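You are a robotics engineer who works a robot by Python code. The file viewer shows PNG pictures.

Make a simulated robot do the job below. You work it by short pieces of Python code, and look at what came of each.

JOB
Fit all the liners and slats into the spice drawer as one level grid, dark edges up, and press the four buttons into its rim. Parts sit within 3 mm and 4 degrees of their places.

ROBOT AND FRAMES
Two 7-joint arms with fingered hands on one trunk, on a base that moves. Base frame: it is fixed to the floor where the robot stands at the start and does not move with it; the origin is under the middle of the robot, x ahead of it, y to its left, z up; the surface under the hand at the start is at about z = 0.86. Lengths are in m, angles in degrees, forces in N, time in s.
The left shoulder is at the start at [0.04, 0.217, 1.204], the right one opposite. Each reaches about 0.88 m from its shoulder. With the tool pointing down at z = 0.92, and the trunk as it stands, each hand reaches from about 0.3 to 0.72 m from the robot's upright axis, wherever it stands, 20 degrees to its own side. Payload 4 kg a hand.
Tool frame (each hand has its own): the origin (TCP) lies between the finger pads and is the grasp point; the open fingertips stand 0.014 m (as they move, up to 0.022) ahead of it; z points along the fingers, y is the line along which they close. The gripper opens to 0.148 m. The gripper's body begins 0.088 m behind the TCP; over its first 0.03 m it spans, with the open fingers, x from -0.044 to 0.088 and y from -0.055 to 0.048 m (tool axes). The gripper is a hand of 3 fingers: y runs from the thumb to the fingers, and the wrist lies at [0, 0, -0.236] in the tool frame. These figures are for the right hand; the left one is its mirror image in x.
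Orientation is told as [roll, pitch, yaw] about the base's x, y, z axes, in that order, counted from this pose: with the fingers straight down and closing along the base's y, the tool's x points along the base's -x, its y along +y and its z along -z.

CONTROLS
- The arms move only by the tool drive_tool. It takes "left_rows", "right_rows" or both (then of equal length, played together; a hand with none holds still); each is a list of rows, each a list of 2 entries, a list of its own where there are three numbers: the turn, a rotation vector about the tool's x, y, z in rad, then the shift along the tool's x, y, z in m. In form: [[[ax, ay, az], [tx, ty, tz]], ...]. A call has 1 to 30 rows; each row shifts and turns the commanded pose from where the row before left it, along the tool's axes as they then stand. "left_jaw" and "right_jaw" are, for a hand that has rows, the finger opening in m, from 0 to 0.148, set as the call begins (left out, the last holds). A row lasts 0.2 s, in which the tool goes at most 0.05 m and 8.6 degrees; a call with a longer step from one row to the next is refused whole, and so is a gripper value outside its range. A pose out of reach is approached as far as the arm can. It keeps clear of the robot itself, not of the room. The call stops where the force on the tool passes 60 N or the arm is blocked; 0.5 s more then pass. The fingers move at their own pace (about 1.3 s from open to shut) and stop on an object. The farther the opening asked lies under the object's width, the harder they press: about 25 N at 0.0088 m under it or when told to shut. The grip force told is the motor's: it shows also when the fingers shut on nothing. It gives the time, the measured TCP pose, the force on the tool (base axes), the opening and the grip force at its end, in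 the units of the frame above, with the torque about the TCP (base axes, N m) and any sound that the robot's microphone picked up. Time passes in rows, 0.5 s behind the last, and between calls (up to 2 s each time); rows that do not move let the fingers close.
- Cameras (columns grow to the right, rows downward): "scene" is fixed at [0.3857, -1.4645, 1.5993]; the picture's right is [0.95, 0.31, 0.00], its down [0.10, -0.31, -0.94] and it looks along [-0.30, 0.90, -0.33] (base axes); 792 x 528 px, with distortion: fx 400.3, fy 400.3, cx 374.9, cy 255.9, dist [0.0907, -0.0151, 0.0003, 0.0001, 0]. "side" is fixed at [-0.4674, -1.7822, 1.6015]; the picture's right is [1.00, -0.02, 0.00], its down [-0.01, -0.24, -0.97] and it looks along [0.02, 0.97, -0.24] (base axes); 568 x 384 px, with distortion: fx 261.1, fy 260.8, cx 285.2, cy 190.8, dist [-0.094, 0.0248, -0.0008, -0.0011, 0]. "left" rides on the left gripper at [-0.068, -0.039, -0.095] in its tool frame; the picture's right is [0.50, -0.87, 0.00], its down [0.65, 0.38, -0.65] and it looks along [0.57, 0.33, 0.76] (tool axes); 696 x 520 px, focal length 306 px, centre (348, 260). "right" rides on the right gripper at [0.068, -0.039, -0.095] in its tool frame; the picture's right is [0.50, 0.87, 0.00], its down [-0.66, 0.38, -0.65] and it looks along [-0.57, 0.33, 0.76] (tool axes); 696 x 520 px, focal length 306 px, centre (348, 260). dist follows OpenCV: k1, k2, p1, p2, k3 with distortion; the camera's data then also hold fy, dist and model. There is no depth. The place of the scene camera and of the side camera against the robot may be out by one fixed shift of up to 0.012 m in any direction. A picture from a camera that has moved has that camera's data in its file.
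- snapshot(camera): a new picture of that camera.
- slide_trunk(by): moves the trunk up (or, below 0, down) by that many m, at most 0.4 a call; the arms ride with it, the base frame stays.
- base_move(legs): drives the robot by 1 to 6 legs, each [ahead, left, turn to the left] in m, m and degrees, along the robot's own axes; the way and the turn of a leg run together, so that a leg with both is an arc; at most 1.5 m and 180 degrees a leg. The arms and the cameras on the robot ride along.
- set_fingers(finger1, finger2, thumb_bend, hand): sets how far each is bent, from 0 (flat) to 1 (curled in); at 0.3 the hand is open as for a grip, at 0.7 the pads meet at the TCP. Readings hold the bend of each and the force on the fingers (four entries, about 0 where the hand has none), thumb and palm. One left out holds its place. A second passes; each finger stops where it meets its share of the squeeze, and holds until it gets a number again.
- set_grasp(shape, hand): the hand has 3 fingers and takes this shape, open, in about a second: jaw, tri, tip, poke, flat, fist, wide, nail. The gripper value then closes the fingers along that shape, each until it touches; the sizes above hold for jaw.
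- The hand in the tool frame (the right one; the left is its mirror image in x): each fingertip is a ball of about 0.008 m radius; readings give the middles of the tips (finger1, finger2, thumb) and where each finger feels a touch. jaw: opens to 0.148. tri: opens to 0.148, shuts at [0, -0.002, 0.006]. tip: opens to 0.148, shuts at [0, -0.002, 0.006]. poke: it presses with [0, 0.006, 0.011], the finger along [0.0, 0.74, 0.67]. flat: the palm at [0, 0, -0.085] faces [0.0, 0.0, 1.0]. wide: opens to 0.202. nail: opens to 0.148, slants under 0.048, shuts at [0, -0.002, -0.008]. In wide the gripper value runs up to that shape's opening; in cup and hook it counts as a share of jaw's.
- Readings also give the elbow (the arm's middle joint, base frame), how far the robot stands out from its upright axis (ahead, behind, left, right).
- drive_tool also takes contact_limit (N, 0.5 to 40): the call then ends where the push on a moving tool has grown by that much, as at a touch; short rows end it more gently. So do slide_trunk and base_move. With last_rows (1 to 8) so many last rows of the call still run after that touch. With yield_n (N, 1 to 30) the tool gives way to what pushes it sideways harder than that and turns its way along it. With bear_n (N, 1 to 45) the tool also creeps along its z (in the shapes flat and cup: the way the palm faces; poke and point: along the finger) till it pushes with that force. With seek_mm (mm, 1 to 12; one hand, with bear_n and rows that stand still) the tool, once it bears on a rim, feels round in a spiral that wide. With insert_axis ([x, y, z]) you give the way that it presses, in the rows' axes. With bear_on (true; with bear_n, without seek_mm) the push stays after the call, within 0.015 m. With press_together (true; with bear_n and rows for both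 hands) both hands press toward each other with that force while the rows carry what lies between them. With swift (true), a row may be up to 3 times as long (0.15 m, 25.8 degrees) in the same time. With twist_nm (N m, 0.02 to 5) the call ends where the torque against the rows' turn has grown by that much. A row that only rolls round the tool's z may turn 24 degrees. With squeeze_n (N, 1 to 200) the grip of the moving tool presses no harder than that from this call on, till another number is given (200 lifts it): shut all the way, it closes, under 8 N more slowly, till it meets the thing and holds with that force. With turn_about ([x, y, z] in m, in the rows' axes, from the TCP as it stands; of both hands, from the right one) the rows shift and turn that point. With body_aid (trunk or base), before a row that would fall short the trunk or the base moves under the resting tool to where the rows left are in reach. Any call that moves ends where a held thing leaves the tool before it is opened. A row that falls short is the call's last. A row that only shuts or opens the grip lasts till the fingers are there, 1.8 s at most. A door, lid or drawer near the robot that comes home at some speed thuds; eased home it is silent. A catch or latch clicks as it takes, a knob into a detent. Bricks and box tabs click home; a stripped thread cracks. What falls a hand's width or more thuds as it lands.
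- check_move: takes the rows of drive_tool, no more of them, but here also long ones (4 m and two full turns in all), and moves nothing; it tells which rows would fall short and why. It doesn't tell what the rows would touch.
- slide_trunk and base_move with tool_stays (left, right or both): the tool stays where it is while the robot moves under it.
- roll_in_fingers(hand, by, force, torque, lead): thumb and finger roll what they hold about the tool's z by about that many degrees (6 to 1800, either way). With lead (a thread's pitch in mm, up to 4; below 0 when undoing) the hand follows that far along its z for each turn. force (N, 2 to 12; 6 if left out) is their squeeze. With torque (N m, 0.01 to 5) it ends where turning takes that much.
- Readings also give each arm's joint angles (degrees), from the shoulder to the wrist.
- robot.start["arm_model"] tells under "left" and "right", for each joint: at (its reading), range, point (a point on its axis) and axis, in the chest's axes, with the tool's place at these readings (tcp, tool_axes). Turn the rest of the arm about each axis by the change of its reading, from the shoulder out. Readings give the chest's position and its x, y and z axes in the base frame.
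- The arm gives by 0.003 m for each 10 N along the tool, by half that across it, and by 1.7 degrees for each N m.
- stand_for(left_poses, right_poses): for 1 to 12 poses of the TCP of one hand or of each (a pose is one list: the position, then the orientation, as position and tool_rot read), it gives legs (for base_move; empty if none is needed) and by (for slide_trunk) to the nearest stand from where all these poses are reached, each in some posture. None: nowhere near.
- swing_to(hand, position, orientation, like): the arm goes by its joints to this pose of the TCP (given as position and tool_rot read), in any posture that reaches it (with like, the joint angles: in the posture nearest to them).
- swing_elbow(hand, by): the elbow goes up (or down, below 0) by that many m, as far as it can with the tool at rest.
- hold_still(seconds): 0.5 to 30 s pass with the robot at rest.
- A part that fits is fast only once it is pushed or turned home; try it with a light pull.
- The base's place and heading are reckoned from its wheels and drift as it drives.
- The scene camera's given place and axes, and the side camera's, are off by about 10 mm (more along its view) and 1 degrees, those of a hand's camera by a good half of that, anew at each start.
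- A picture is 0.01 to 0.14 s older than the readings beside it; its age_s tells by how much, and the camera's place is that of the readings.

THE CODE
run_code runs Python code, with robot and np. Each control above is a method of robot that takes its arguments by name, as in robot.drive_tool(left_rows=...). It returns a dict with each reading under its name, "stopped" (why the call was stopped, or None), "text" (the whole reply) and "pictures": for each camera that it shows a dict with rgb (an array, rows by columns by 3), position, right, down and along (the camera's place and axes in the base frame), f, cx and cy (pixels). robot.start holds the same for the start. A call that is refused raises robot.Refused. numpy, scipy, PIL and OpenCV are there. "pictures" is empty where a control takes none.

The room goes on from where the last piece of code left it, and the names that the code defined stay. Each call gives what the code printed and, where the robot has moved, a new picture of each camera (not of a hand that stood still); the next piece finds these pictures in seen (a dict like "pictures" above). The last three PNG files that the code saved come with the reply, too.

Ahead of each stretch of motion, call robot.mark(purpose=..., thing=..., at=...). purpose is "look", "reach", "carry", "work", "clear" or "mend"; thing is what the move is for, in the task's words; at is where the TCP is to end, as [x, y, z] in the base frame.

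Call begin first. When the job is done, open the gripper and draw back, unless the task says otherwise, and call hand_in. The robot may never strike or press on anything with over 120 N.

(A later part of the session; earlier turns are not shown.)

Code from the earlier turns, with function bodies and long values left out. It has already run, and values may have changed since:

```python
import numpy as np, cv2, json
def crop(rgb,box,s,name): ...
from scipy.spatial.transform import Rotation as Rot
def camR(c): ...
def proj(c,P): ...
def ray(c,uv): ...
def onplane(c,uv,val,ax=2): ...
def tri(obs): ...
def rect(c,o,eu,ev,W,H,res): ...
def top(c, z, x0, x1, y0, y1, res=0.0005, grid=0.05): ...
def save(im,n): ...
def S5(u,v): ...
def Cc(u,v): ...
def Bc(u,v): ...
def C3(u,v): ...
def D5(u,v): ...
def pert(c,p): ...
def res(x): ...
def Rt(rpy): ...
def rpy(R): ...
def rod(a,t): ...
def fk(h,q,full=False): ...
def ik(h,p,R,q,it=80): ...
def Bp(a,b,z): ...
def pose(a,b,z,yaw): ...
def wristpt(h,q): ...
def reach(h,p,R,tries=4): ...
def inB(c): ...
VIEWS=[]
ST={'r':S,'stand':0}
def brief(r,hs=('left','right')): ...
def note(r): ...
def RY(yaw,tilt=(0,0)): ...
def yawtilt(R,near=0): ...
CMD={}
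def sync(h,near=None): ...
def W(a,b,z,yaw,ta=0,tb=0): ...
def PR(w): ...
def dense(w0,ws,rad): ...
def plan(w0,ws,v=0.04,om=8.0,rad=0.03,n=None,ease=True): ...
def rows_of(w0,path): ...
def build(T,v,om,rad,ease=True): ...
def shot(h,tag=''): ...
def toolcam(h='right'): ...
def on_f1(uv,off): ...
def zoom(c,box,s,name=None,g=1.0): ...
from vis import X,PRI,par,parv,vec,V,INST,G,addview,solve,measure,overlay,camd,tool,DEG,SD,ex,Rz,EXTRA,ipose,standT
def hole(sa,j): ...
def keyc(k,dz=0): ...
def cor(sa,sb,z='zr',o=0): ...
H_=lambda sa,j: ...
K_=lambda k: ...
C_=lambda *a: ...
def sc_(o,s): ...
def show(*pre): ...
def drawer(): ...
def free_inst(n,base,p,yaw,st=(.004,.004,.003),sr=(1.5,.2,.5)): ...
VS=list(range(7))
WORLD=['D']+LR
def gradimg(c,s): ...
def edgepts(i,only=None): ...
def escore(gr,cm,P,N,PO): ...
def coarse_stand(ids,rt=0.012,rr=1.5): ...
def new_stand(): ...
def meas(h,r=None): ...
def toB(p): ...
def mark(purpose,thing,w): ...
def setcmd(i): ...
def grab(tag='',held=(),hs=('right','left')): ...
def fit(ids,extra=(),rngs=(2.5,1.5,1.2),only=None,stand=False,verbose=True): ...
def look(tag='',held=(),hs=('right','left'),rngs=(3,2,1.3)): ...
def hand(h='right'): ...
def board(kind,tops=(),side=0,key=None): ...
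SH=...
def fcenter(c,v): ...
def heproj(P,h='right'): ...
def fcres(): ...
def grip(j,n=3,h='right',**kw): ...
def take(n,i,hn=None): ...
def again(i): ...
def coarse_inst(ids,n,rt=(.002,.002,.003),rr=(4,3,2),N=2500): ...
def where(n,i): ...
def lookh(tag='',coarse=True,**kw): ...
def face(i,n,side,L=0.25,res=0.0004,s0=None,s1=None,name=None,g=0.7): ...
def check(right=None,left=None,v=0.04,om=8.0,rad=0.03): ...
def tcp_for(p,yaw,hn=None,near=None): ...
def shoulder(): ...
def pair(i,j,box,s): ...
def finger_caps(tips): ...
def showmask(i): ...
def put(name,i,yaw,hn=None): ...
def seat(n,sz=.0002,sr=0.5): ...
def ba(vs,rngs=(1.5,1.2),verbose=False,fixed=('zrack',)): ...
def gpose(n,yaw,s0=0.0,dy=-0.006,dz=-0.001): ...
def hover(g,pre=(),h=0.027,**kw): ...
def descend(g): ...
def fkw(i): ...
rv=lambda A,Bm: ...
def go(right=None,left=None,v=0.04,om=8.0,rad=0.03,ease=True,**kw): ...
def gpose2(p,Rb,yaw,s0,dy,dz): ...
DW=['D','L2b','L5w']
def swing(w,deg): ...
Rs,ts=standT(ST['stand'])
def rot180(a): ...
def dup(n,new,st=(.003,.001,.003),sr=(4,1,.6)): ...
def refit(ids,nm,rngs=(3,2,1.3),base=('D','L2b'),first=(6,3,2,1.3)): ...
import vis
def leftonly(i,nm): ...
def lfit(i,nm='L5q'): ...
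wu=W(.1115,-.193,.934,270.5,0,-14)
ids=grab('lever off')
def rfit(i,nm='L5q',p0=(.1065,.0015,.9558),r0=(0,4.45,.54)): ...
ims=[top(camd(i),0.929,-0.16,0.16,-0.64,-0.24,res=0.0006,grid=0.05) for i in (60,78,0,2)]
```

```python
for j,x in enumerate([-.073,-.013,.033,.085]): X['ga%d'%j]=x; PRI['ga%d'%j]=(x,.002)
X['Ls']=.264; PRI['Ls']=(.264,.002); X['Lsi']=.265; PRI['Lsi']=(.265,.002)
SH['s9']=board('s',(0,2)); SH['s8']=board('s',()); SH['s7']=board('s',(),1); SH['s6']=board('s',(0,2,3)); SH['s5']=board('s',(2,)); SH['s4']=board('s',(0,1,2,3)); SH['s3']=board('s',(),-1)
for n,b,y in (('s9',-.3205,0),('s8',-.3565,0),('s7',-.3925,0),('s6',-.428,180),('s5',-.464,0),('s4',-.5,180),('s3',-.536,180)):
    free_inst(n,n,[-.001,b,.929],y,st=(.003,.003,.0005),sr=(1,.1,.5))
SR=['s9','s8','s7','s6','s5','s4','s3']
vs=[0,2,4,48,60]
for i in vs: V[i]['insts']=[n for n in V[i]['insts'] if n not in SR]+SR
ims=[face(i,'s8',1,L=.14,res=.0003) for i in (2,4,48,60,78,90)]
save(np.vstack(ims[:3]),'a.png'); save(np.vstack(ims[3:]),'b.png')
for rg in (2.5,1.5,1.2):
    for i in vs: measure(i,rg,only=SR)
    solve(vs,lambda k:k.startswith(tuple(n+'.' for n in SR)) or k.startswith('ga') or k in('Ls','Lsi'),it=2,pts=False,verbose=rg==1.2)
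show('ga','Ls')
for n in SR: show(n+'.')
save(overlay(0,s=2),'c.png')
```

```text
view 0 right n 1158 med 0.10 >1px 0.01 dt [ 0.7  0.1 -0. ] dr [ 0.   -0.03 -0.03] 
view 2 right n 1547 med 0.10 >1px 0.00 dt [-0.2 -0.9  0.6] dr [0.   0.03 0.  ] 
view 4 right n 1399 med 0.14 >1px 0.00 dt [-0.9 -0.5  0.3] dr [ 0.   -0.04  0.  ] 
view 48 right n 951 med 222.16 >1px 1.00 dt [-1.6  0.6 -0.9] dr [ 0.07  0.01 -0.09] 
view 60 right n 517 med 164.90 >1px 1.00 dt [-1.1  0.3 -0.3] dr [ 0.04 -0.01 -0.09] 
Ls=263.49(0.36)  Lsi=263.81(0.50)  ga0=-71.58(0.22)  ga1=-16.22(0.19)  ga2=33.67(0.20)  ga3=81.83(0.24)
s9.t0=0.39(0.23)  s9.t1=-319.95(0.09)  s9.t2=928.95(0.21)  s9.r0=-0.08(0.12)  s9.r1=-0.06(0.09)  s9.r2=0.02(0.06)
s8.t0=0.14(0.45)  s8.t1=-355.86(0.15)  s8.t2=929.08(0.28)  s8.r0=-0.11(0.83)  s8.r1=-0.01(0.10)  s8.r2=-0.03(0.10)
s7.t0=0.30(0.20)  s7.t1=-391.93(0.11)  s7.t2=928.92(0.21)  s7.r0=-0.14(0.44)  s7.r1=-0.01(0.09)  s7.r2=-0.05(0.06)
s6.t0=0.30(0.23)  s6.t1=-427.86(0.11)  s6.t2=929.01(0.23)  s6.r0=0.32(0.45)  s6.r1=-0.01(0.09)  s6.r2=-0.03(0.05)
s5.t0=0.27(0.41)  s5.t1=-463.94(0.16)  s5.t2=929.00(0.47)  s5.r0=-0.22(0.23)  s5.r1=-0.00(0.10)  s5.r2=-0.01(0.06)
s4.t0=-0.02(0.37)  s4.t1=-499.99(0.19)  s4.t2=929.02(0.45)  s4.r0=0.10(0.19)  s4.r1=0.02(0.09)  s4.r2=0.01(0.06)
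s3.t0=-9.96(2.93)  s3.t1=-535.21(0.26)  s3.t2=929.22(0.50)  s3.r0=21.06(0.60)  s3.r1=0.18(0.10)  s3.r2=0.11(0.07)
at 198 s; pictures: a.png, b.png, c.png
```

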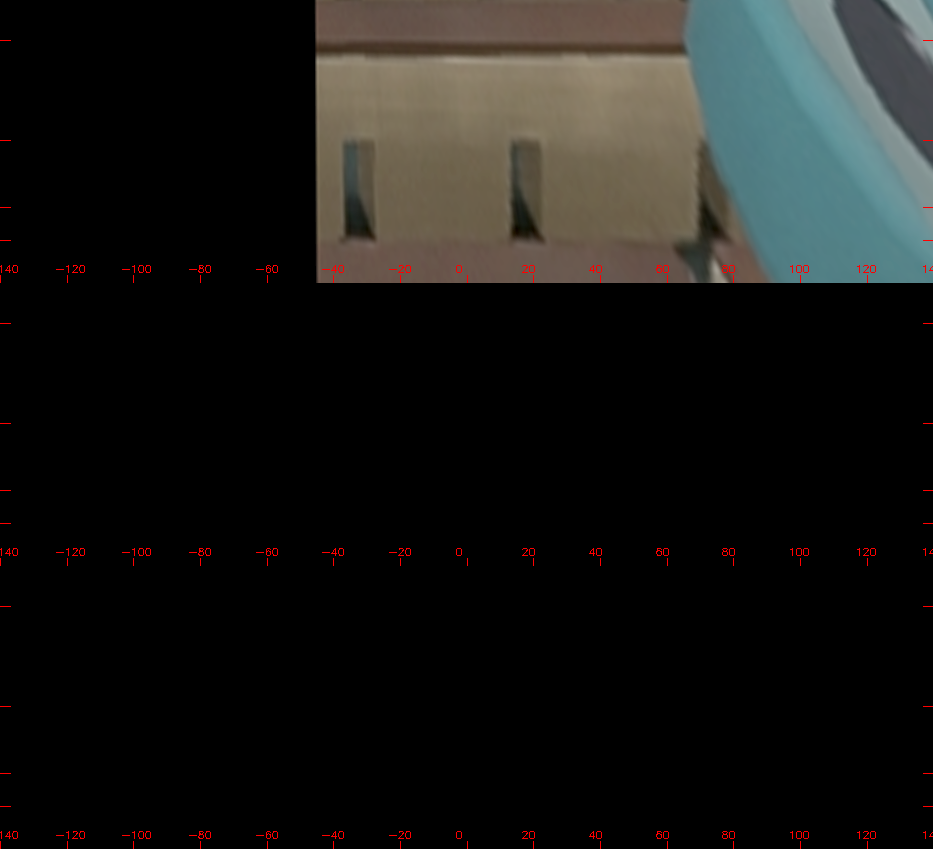

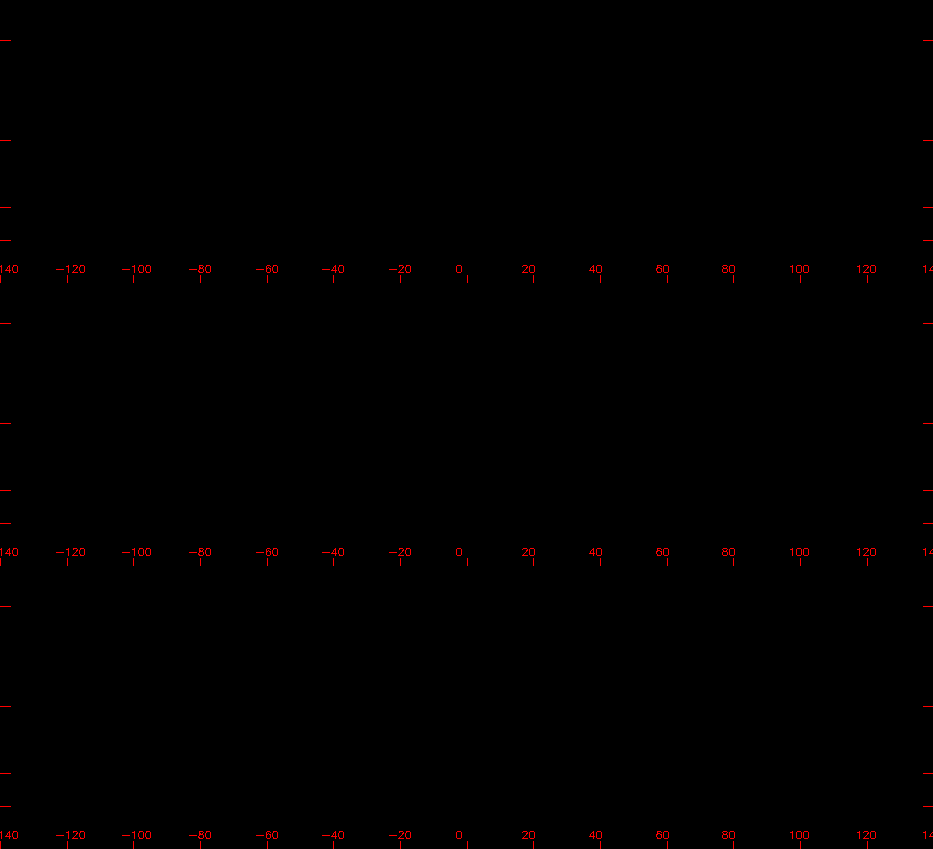

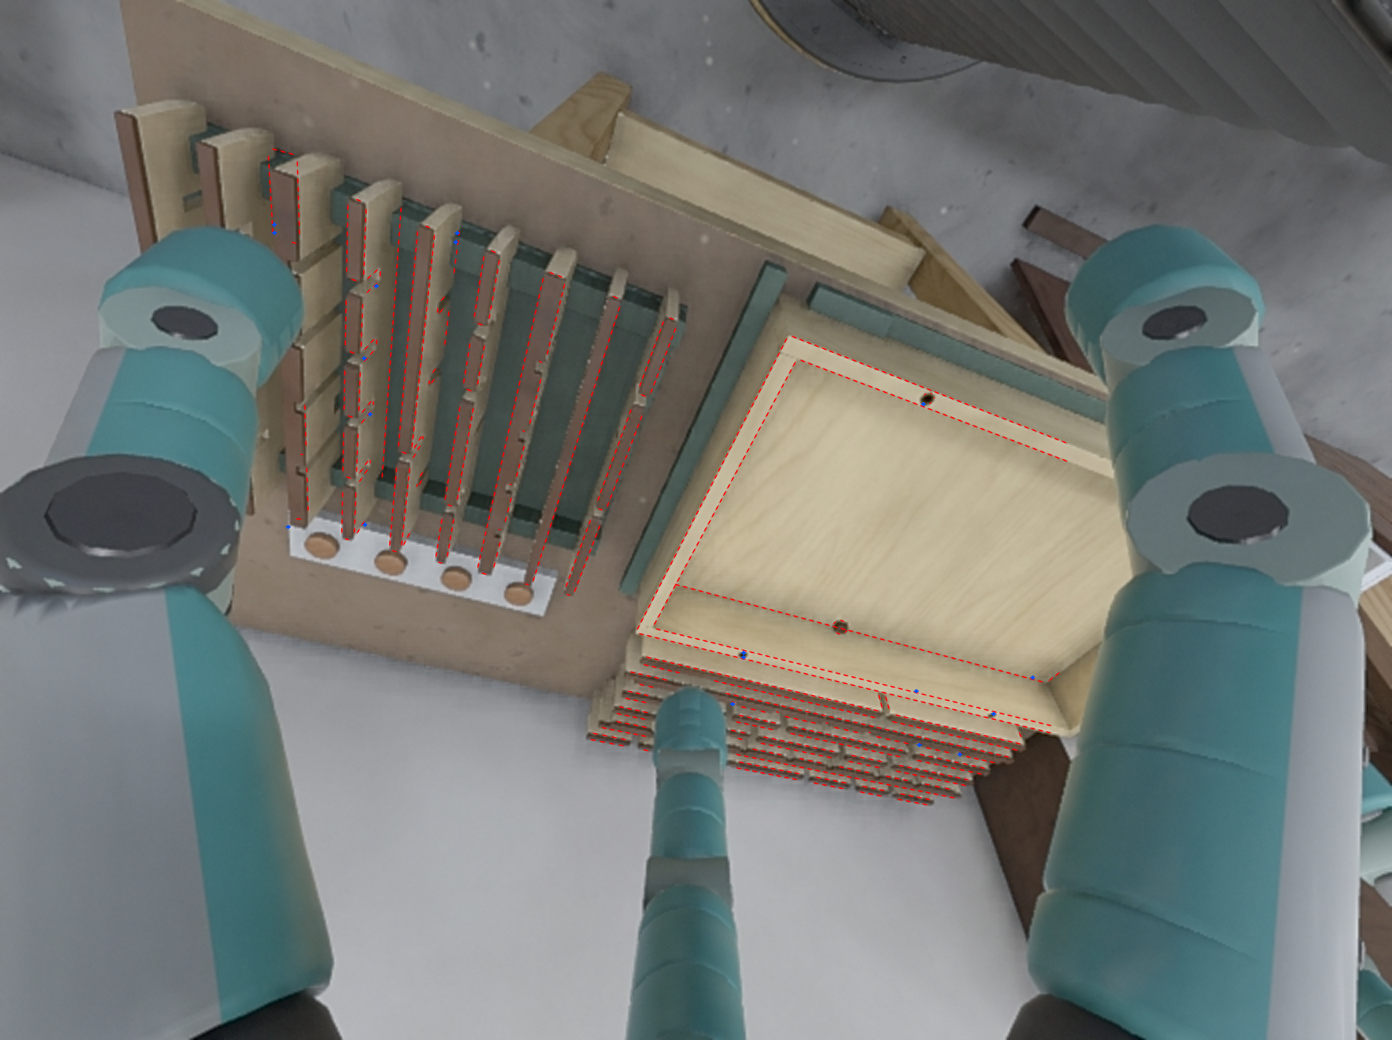

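```python
print(ST['stand'], sorted(set(V[i]['stand'] for i in V))); print(Rs,ts)
for n in SR:
    m='r'+n[1]; INST[m]=INST.pop(n)
    for k in [k for k in list(X) if k.startswith(n+'.')]:
        X[m+k[2:]]=X[k]; PRI[m+k[2:]]=PRI[k]; del X[k]; del PRI[k]
for i in vs:
    V[i]['insts']=[('r'+n[1] if n in SR else n) for n in V[i]['insts']]
    for n in SR: V[i]['obs'].pop(n,None)
SR=['r'+n[1] for n in SR]
print([k for k in X if k[0]=='s' and k[1].isdigit()])
```

```text
3 [0, 1, 2, 3]
[[ 0.9997 -0.0264  0.0001]
 [ 0.0264  0.9997 -0.0007]
 [-0.0001  0.0007  1.    ]] [-0.5418 -0.1652 -0.0005]
['s0.t0', 's0.t1', 's0.t2', 's0.r0', 's0.r1', 's0.r2', 's1.t0', 's1.t1', 's1.t2', 's1.r0', 's1.r1', 's1.r2', 's2.t0', 's2.t1', 's2.t2', 's2.r0', 's2.r1', 's2.r2']
at 198 s; pictures: none, as the robot has not moved
```

```python
parv('s3.r',Rot.from_matrix(Rs).as_rotvec(),[.06*DEG,.06*DEG,2*DEG],True); parv('s3.t',ts-vis.C0+Rs@vis.CEN,[.02,.02,.0007],True)
print(meas('right')[0])
free_inst('r3','s3',[0,-.536,.929],180,st=(.003,.003,.0005),sr=(1,.1,.5))
free_inst('r8','s8',[0,-.356,.929],180,st=(.003,.003,.0005),sr=(1,.1,.5))
for j,x in enumerate([-.072,-.016,.034,.082]): X['ga%d'%j]=x; PRI['ga%d'%j]=(x,.002)
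for rg in (2.5,1.5,1.2):
    for i in vs: measure(i,rg,only=SR)
    solve(vs,lambda k:k.startswith(tuple(n+'.' for n in SR)) or k.startswith('ga') or k in('Ls','Lsi'),it=2,pts=False,verbose=rg==1.2)
show('ga','Ls')
for n in SR: show(n+'.')
save(np.vstack([face(i,'r8',1,L=.14,res=.0003) for i in (48,60,78)]),'a.png')
save(np.vstack([face(2,'r7',1,L=.14,res=.0003),face(0,'r3',-1,L=.14,res=.0003),face(60,'r7',1,L=.14,res=.0003)]),'b.png')
save(overlay(60,s=2),'c.png')
```

```text
[ 0.11   -0.1921  0.932 ]
view 0 right n 1183 med 0.10 >1px 0.00 dt [ 0.7  0.1 -0. ] dr [ 0.   -0.03 -0.03] 
view 2 right n 1558 med 0.13 >1px 0.00 dt [-0.2 -0.9  0.6] dr [0.   0.03 0.  ] 
view 4 right n 1399 med 0.14 >1px 0.00 dt [-0.9 -0.5  0.3] dr [ 0.   -0.04  0.  ] 
view 48 right n 1286 med 0.38 >1px 0.09 dt [-1.6  0.6 -0.9] dr [ 0.07  0.01 -0.09] 
view 60 right n 875 med 0.32 >1px 0.01 dt [-1.1  0.3 -0.3] dr [ 0.04 -0.01 -0.09] 
Ls=262.76(0.16)  Lsi=263.23(0.24)  ga0=-72.29(0.12)  ga1=-16.41(0.10)  ga2=33.80(0.13)  ga3=81.70(0.15)
r9.t0=0.12(0.10)  r9.t1=-319.81(0.07)  r9.t2=928.54(0.08)  r9.r0=-0.79(0.08)  r9.r1=-0.04(0.05)  r9.r2=0.09(0.05)
r8.t0=0.25(0.14)  r8.t1=-356.09(0.12)  r8.t2=928.31(0.11)  r8.r0=0.78(0.32)  r8.r1=0.00(0.06)  r8.r2=-0.04(0.08)
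r7.t0=0.36(0.10)  r7.t1=-392.07(0.08)  r7.t2=928.17(0.09)  r7.r0=-0.13(0.34)  r7.r1=-0.01(0.05)  r7.r2=-0.13(0.06)
r6.t0=0.32(0.15)  r6.t1=-428.10(0.08)  r6.t2=928.13(0.08)  r6.r0=1.39(0.43)  r6.r1=0.01(0.05)  r6.r2=-0.12(0.05)
r5.t0=0.44(0.17)  r5.t1=-464.16(0.10)  r5.t2=927.96(0.09)  r5.r0=-0.23(0.23)  r5.r1=-0.07(0.05)  r5.r2=0.00(0.06)
r4.t0=0.25(0.18)  r4.t1=-500.38(0.09)  r4.t2=927.83(0.12)  r4.r0=0.13(0.19)  r4.r1=0.01(0.06)  r4.r2=0.02(0.05)
r3.t0=0.18(0.19)  r3.t1=-536.44(0.14)  r3.t2=928.00(0.17)  r3.r0=-0.11(0.35)  r3.r1=-0.05(0.07)  r3.r2=0.06(0.06)
at 198 s; pictures: a.png, b.png, c.png
```

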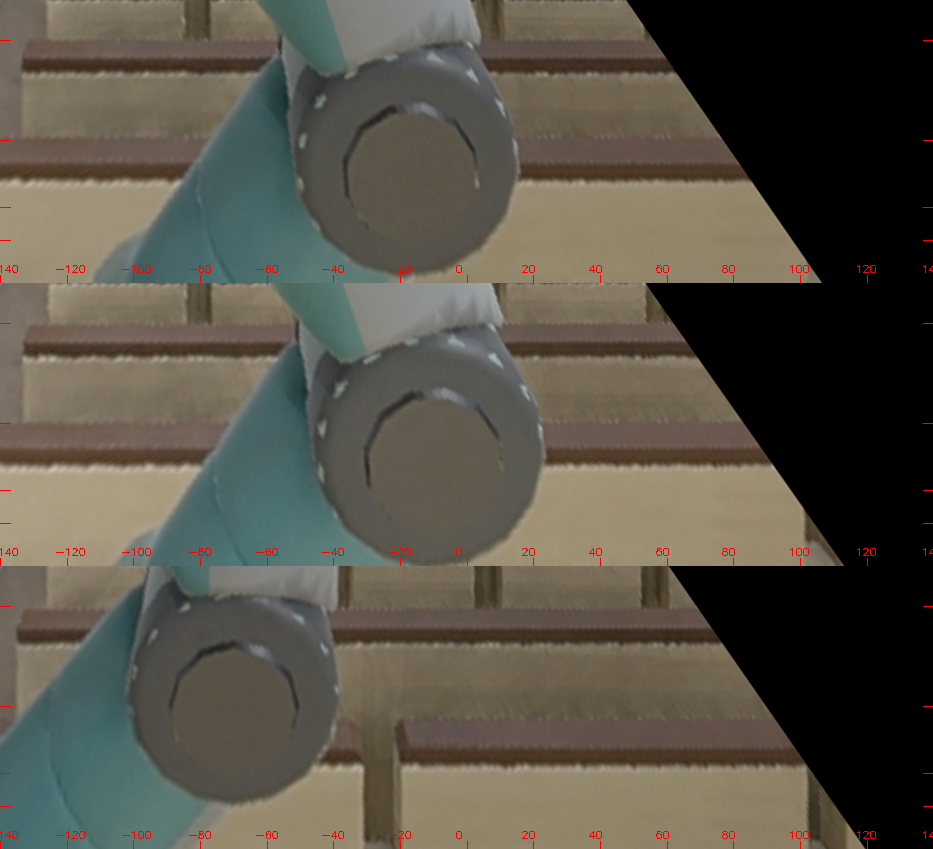

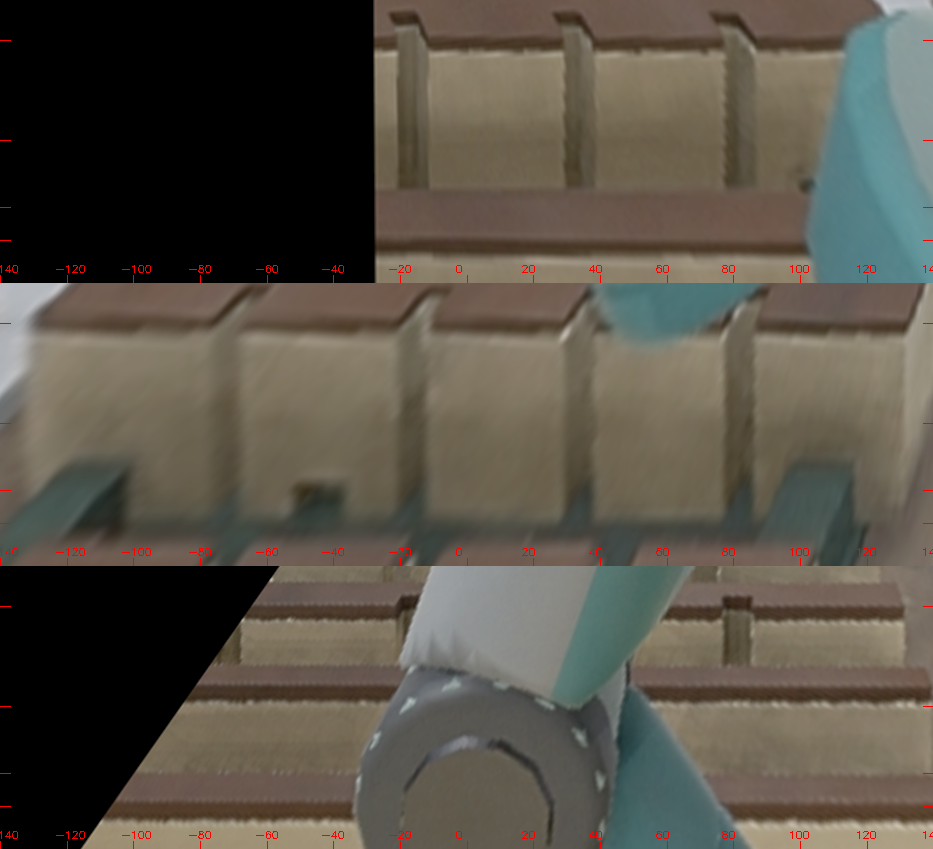

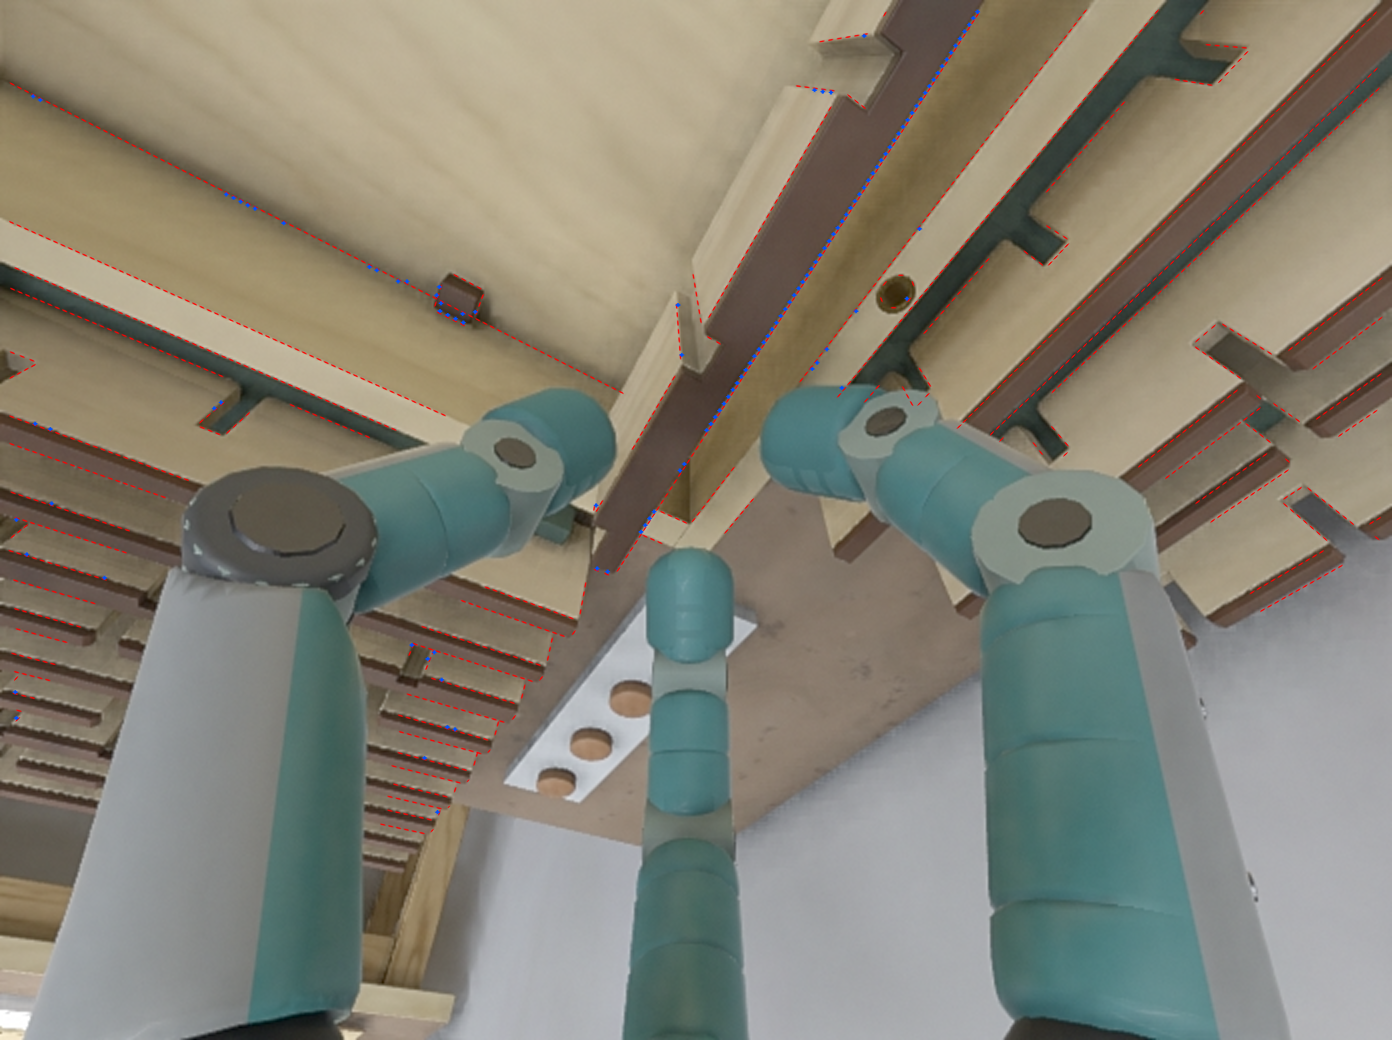

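```python
for j,x in enumerate([-.072,-.016,.034,.082]): X['ga%d'%j]=x; PRI['ga%d'%j]=(x,.0003)
X['Ls']=.2635; X['Lsi']=.2635
for n in SR: X[n+'.t2']=.929; X[n+'.r0']=0; X[n+'.r1']=0; X[n+'.r2']=0; X[n+'.t0']=.0002; X[n+'.t1']=-.320-.036*(9-int(n[1]))
WORLD[:0]=[]; WORLD.extend(SR); 
sync('right')
hv=W(0.0,-.3605,.968,180)
pth=[W(.1035,-.192,.975,270.5,0,-8),W(.100,-.195,1.012,268),W(.05,-.30,1.005,215),hv]
mark('mend','far long liner',W(.100,-.195,1.012,268))
grip(0.031,3)
check(right=pth)
mark('mend','short slat (as a wrench for the jammed liner)',hv)
r=go(right=pth[:2],v=0.02,om=4,rad=0.01)
r=go(right=pth[2:],right_jaw=0.022); hand()
r=note(robot.base_move(legs=[[0,0,-34]],tool_stays='both')); print(r['time_s'],r['stopped'],r['robot x, y, heading']); new_stand(); sync('right'); sync('left'); print(CMD, shoulder())
ids=grab('hover s8'); ST.pop('fresh'); coarse_stand(ids); fit(ids,only=WORLD,stand=True,rngs=(3,2,1.3))
for i in ids: setcmd(i)
VS.extend(ids); save(overlay(ids[0],s=2),'a.png'); save(overlay(ids[1],s=2),'b.png')
```

```text
t=199.0 None F [-0.3  0.   0. ] T [-0.05 -0.03  0.03]
  tips [[21.1, 11.7, 5.8], [-19.8, 12.3, 6.6], [0.3, -24.3, 5.9]] ff [0.0, 0.0, 0.0, 0.1, 0.1, 0.1] w 0.0315 g 0.1 []
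every row is in reach
t=201.2 right cmd [ 0.1   -0.195  1.012] [268.   0.   0.] err [ 1.9  0.2  1.2 -0.4  0.4 -0.6] F [ 0.   0.8 -0.4] T [ 0.01  0.05 -0.04] w 0.0316 g 0.0 q [  76  109  -67  120 -121  116 -157]
   ['stops so far: 1, the hardest at 65 N']
t=204.5 right cmd [ 0.     -0.3605  0.968 ] [180.   0.   0.] err [ 2.1 -1.4 -1.2 -0.3  0.1 -0.4] F [ 0.  -1.  -0.8] T [-0.   -0.02  0.01] w 0.0221 g 0.1 q [  91  139  -86  124 -126  114  -96]
   ['stops so far: 1, the hardest at 65 N']
  tips [[16.3, 9.0, 6.4], [-15.8, 8.4, 5.7], [-0.5, -18.7, 5.7]] ff [0.0, 0.0, 0.0, 0.0, 0.0, 0.0] w 0.0221 g 0.1 []
209.8 None [0.0662, 0.1806, 20.5]
{'right': array([  0.0029,  -0.3614,   0.9658, 179.8139,   0.1395,  -0.4925]), 'left': array([ -0.0473,   0.2539,   1.1322, 120.5135,   0.2442,  -0.3368])} [-0.368  -0.1994  1.1861]
Traceback (most recent call last):
  File "code93", line 15, in <module>
    ids=grab('hover s8'); ST.pop('fresh'); coarse_stand(ids); fit(ids,only=WORLD,stand=True,rngs=(3,2,1.3))
                                           ~~~~~~~~~~~~^^^^^
  File "code20", line 22, in coarse_stand
    s=V[ids[0]]['stand']; E=[(gradimg(V[i],1.3),)+edgepts(i,[n for n in V[i]['insts'] if INST[n]['mode']!='hand']) for i in ids]
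                                                  ~~~~~~~^^^^^^^^^^^^^^^^^^^^^^^^^^^^^^^^^^^^^^^^^^^^^^^^^^^^^^^^^
  File "code20", line 9, in edgepts
    sc,cm,caps,boxes=vis.prep(i); P=[];N=[];PO=[]
                     ~~~~~~~~^^^
KeyError: 104
at 210 s; pictures: scene, right, side
```

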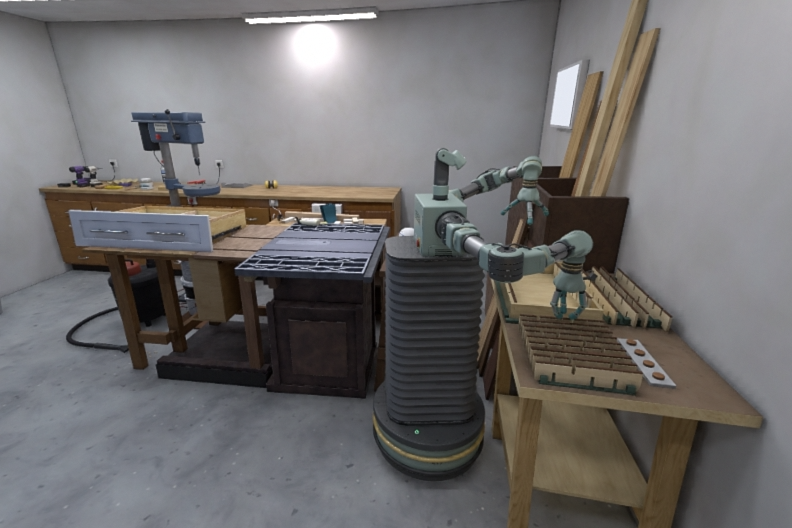

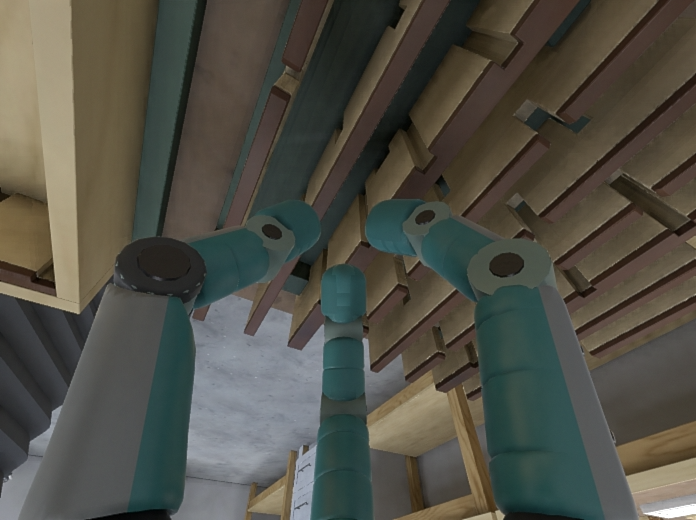

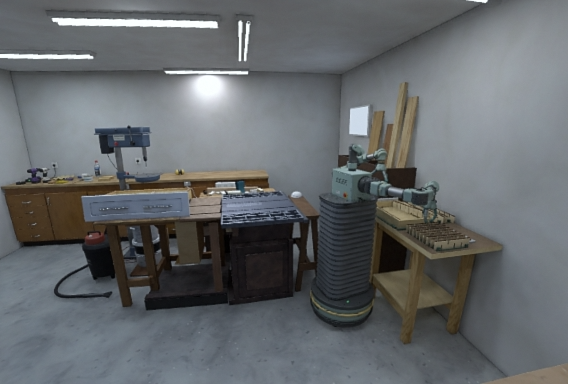

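```python
import types,sys
G0=measure.__globals__; print(G0 is vars(vis), G0.get('__name__'), 104 in G0['V'], G0['V'] is V, 'prep' in G0)
class _NS:
    def __init__(s,d): object.__setattr__(s,'_d',d)
    def __getattr__(s,k): return s._d[k]
    def __setattr__(s,k,v): s._d[k]=v
vis=_NS(G0)
coarse_stand(ids); fit(ids,only=WORLD,stand=True,rngs=(3,2,1.3))
for i in ids: setcmd(i)
VS.extend(ids); save(overlay(ids[0],s=2),'a.png'); save(overlay(ids[1],s=2),'b.png')
```

```text
False vis True True True
coarse stand [ 1. -5.  0.] -1.0 0.6802933495046638
view 104 right n 1004 med 0.27 >1px 0.06 dt [-0.4 -0.4 -0. ] dr [-0.08  0.03 -0.04] 
view 105 left n 1790 med 0.16 >1px 0.01 dt [ 0.4  0.4 -0.1] dr [ 0.02 -0.01  0.07] 
  right at [-0.0027 -0.3656  0.9678] [178.94  -0.    -0.4 ] moved est by [-5.6 -4.2  2. ] [-0.87 -0.14  0.1 ]
  left at [-0.0446  0.2493  1.1305] [119.66   0.17  -0.24] moved est by [ 2.7 -4.5 -1.7] [-0.85 -0.08  0.09]
at 210 s; pictures: a.png, b.png
```

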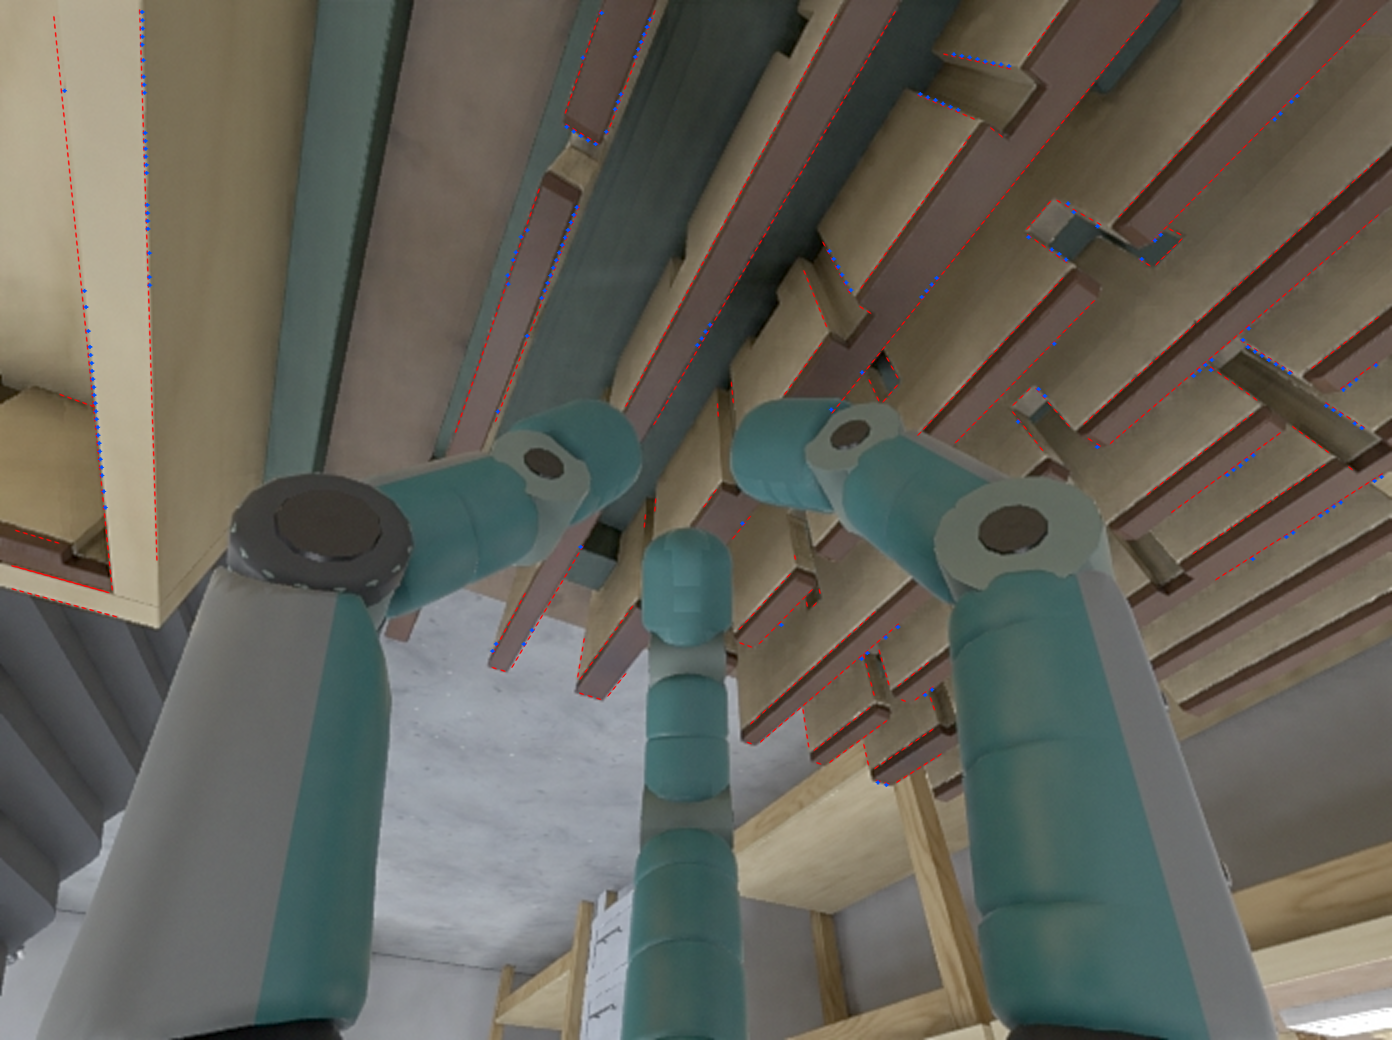

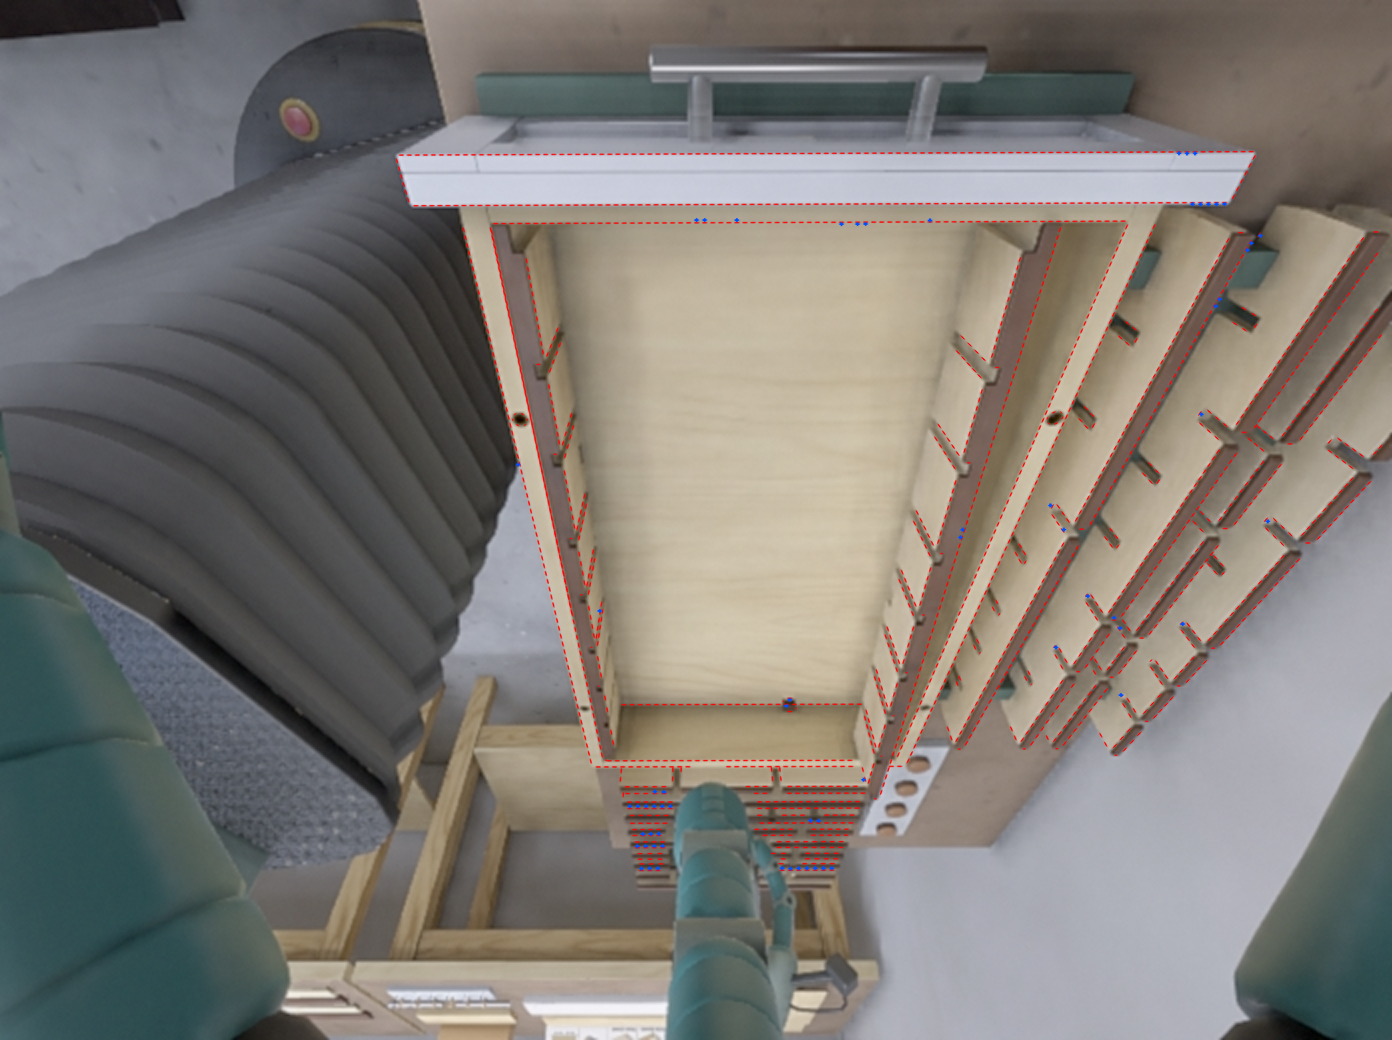

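```python
from scipy.optimize import least_squares
def rack(): return [n for n in WORLD if n not in DW]
def rackshift(ids,rngs=(3,2,1.3)):
    RK=rack(); x0={n:(X[n+'.t0'],X[n+'.t1'],X[n+'.r2']) for n in RK}
    vk=[k for i in ids for k in ['v%d.%s%d'%(i,c,j) for c in 'tr' for j in range(3)]]+['s%d.%s'%(V[ids[0]]['stand'],c) for c in ('t0','t1','r2')]
    def put_(x):
        c,s=np.cos(x[2]),np.sin(x[2])
        for n in RK: a,b,r=x0[n]; X[n+'.t0']=c*a-s*b+x[0]; X[n+'.t1']=s*a+c*b+x[1]; X[n+'.r2']=r+x[2]
        for k,v in zip(vk,x[3:]): X[k]=v
    x=np.r_[0,0,0,[X[k] for k in vk]]
    for rg in rngs:
        for i in ids: measure(i,rg,only=WORLD)
        gs={n:vis.shape(n) for n in WORLD}
        def f(x):
            put_(x); return np.r_[np.concatenate([vis.blockres(i,n,gs[n]) for i in ids for n in V[i]['obs'] if n in WORLD]),[(X[k]-PRI[k][0])/PRI[k][1] for k in vk],x[:3]/[.003,.003,.01]]
        x=least_squares(f,x,loss='cauchy',f_scale=1.0,x_scale=1e-3,max_nfev=6).x; put_(x)
    for n in RK:
        for k in ('t0','t1','r2'): PRI[n+'.'+k]=(X[n+'.'+k],PRI[n+'.'+k][1])
    print('rack shift',(x[:2]*1e3).round(2),round(x[2]/DEG,3))
rackshift(ids)
fit(ids,extra=['r8','r9','r7'],only=WORLD,rngs=(2,1.3))
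for i in ids: setcmd(i)
show('r8.','r9.','r7.'); save(overlay(ids[0],s=2),'a.png')
```

```text
rack shift [0.43 0.71] -0.033
view 104 right n 1009 med 0.17 >1px 0.05 dt [-0.4 -0.2 -0.2] dr [-0.09 -0.03  0.  ] 
view 105 left n 1786 med 0.12 >1px 0.01 dt [0.5 0.2 0.2] dr [ 0.07 -0.04  0.09] 
  right at [-0.0028 -0.3651  0.9676] [179.01  -0.01  -0.46] moved est by [-0.1  0.5 -0.2] [ 0.07 -0.   -0.06]
  left at [-0.0449  0.2494  1.1308] [119.72   0.22  -0.27] moved est by [-0.2  0.   0.4] [ 0.06  0.05 -0.03]
r9.t0=-0.19(0.10)  r9.t1=-319.18(0.07)  r9.t2=929.11(0.16)  r9.r0=-0.13(0.95)  r9.r1=-0.04(0.08)  r9.r2=-0.12(0.09)  r8.t0=-0.45(0.53)  r8.t1=-355.36(0.08)  r8.t2=928.71(0.21)  r8.r0=-0.35(0.90)  r8.r1=0.01(0.08)  r8.r2=-0.09(0.05)  r7.t0=0.50(0.06)  r7.t1=-391.20(0.08)  r7.t2=929.28(0.14)  r7.r0=-0.35(0.16)  r7.r1=-0.02(0.06)  r7.r2=-0.02(0.04)
at 210 s; pictures: a.png
```

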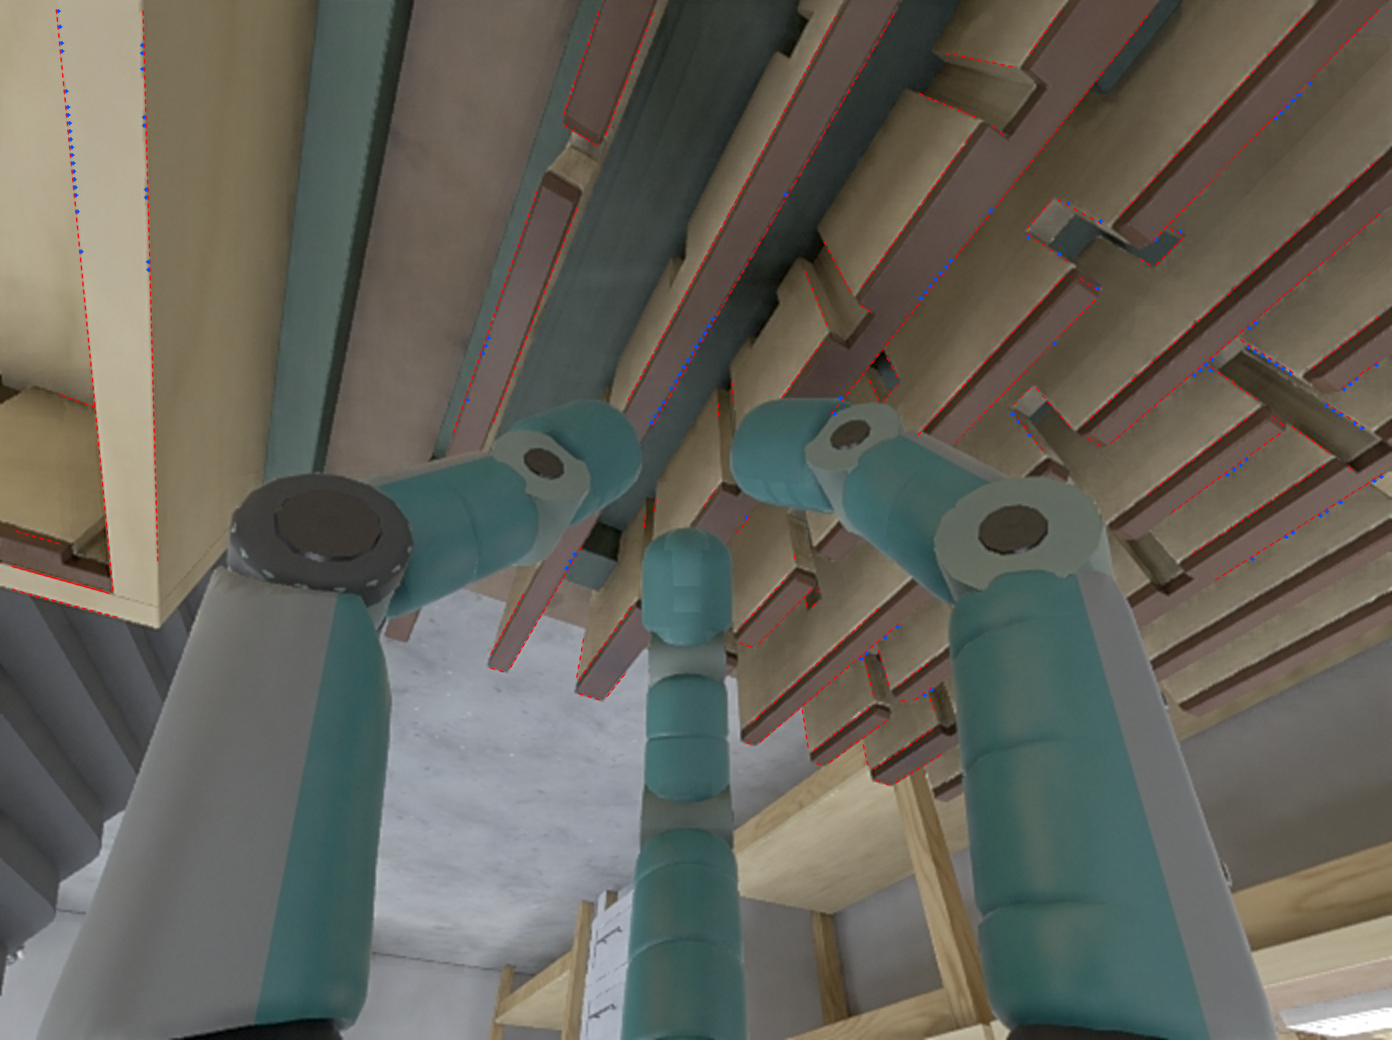

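```python
g=gpose('r8',180,dy=-0.005); print(g)
mark('mend','short slat (as a wrench for the jammed liner)',g)
h=g.copy(); h[2]+=0.022; m=g.copy(); m[2]+=0.012
r=go(right=[h,m,g],v=0.006,rad=0.004,contact_limit=5,still=1)
ids=look('at s8',rngs=(3,2,1.3)); print('off',((CMD['right']-g)[:3]*1e3).round(1),(CMD['right']-g)[3:].round(2))
```

```text
[ -0.0005  -0.3604   0.9277 180.       0.       0.    ]
t=212.2 right cmd [-0.0005 -0.3604  0.9277] [180.   0.   0.] err [ 1.4  0.5 -0.9 -0.1  0.2  0.2] F [ 0.1 -0.4 -0.4] T [-0.   -0.03  0.  ] w 0.0221 g 0.1 q [  85   83  -89  115 -125  105  -79]
   ['stops so far: 1, the hardest at 65 N']
view 106 right n 938 med 0.22 >1px 0.06 dt [-0.5 -0.3  0.5] dr [-0.01 -0.13 -0.04] 
view 107 left n 1778 med 0.12 >1px 0.01 dt [0.5 0.2 0.1] dr [ 0.07 -0.05  0.09] 
  right at [ 0.0002 -0.36    0.9271] [179.99  -0.06   0.15] moved est by [ 0.7  0.3 -0.6] [-0.01 -0.06  0.15]
  left at [-0.0449  0.2495  1.1307] [119.75   0.23  -0.27] moved est by [-0.1  0.1 -0.1] [0.04 0.01 0.  ]
off [ 0.7  0.3 -0.6] [-0.01 -0.06  0.15]
at 212 s; pictures: scene, right, side
```

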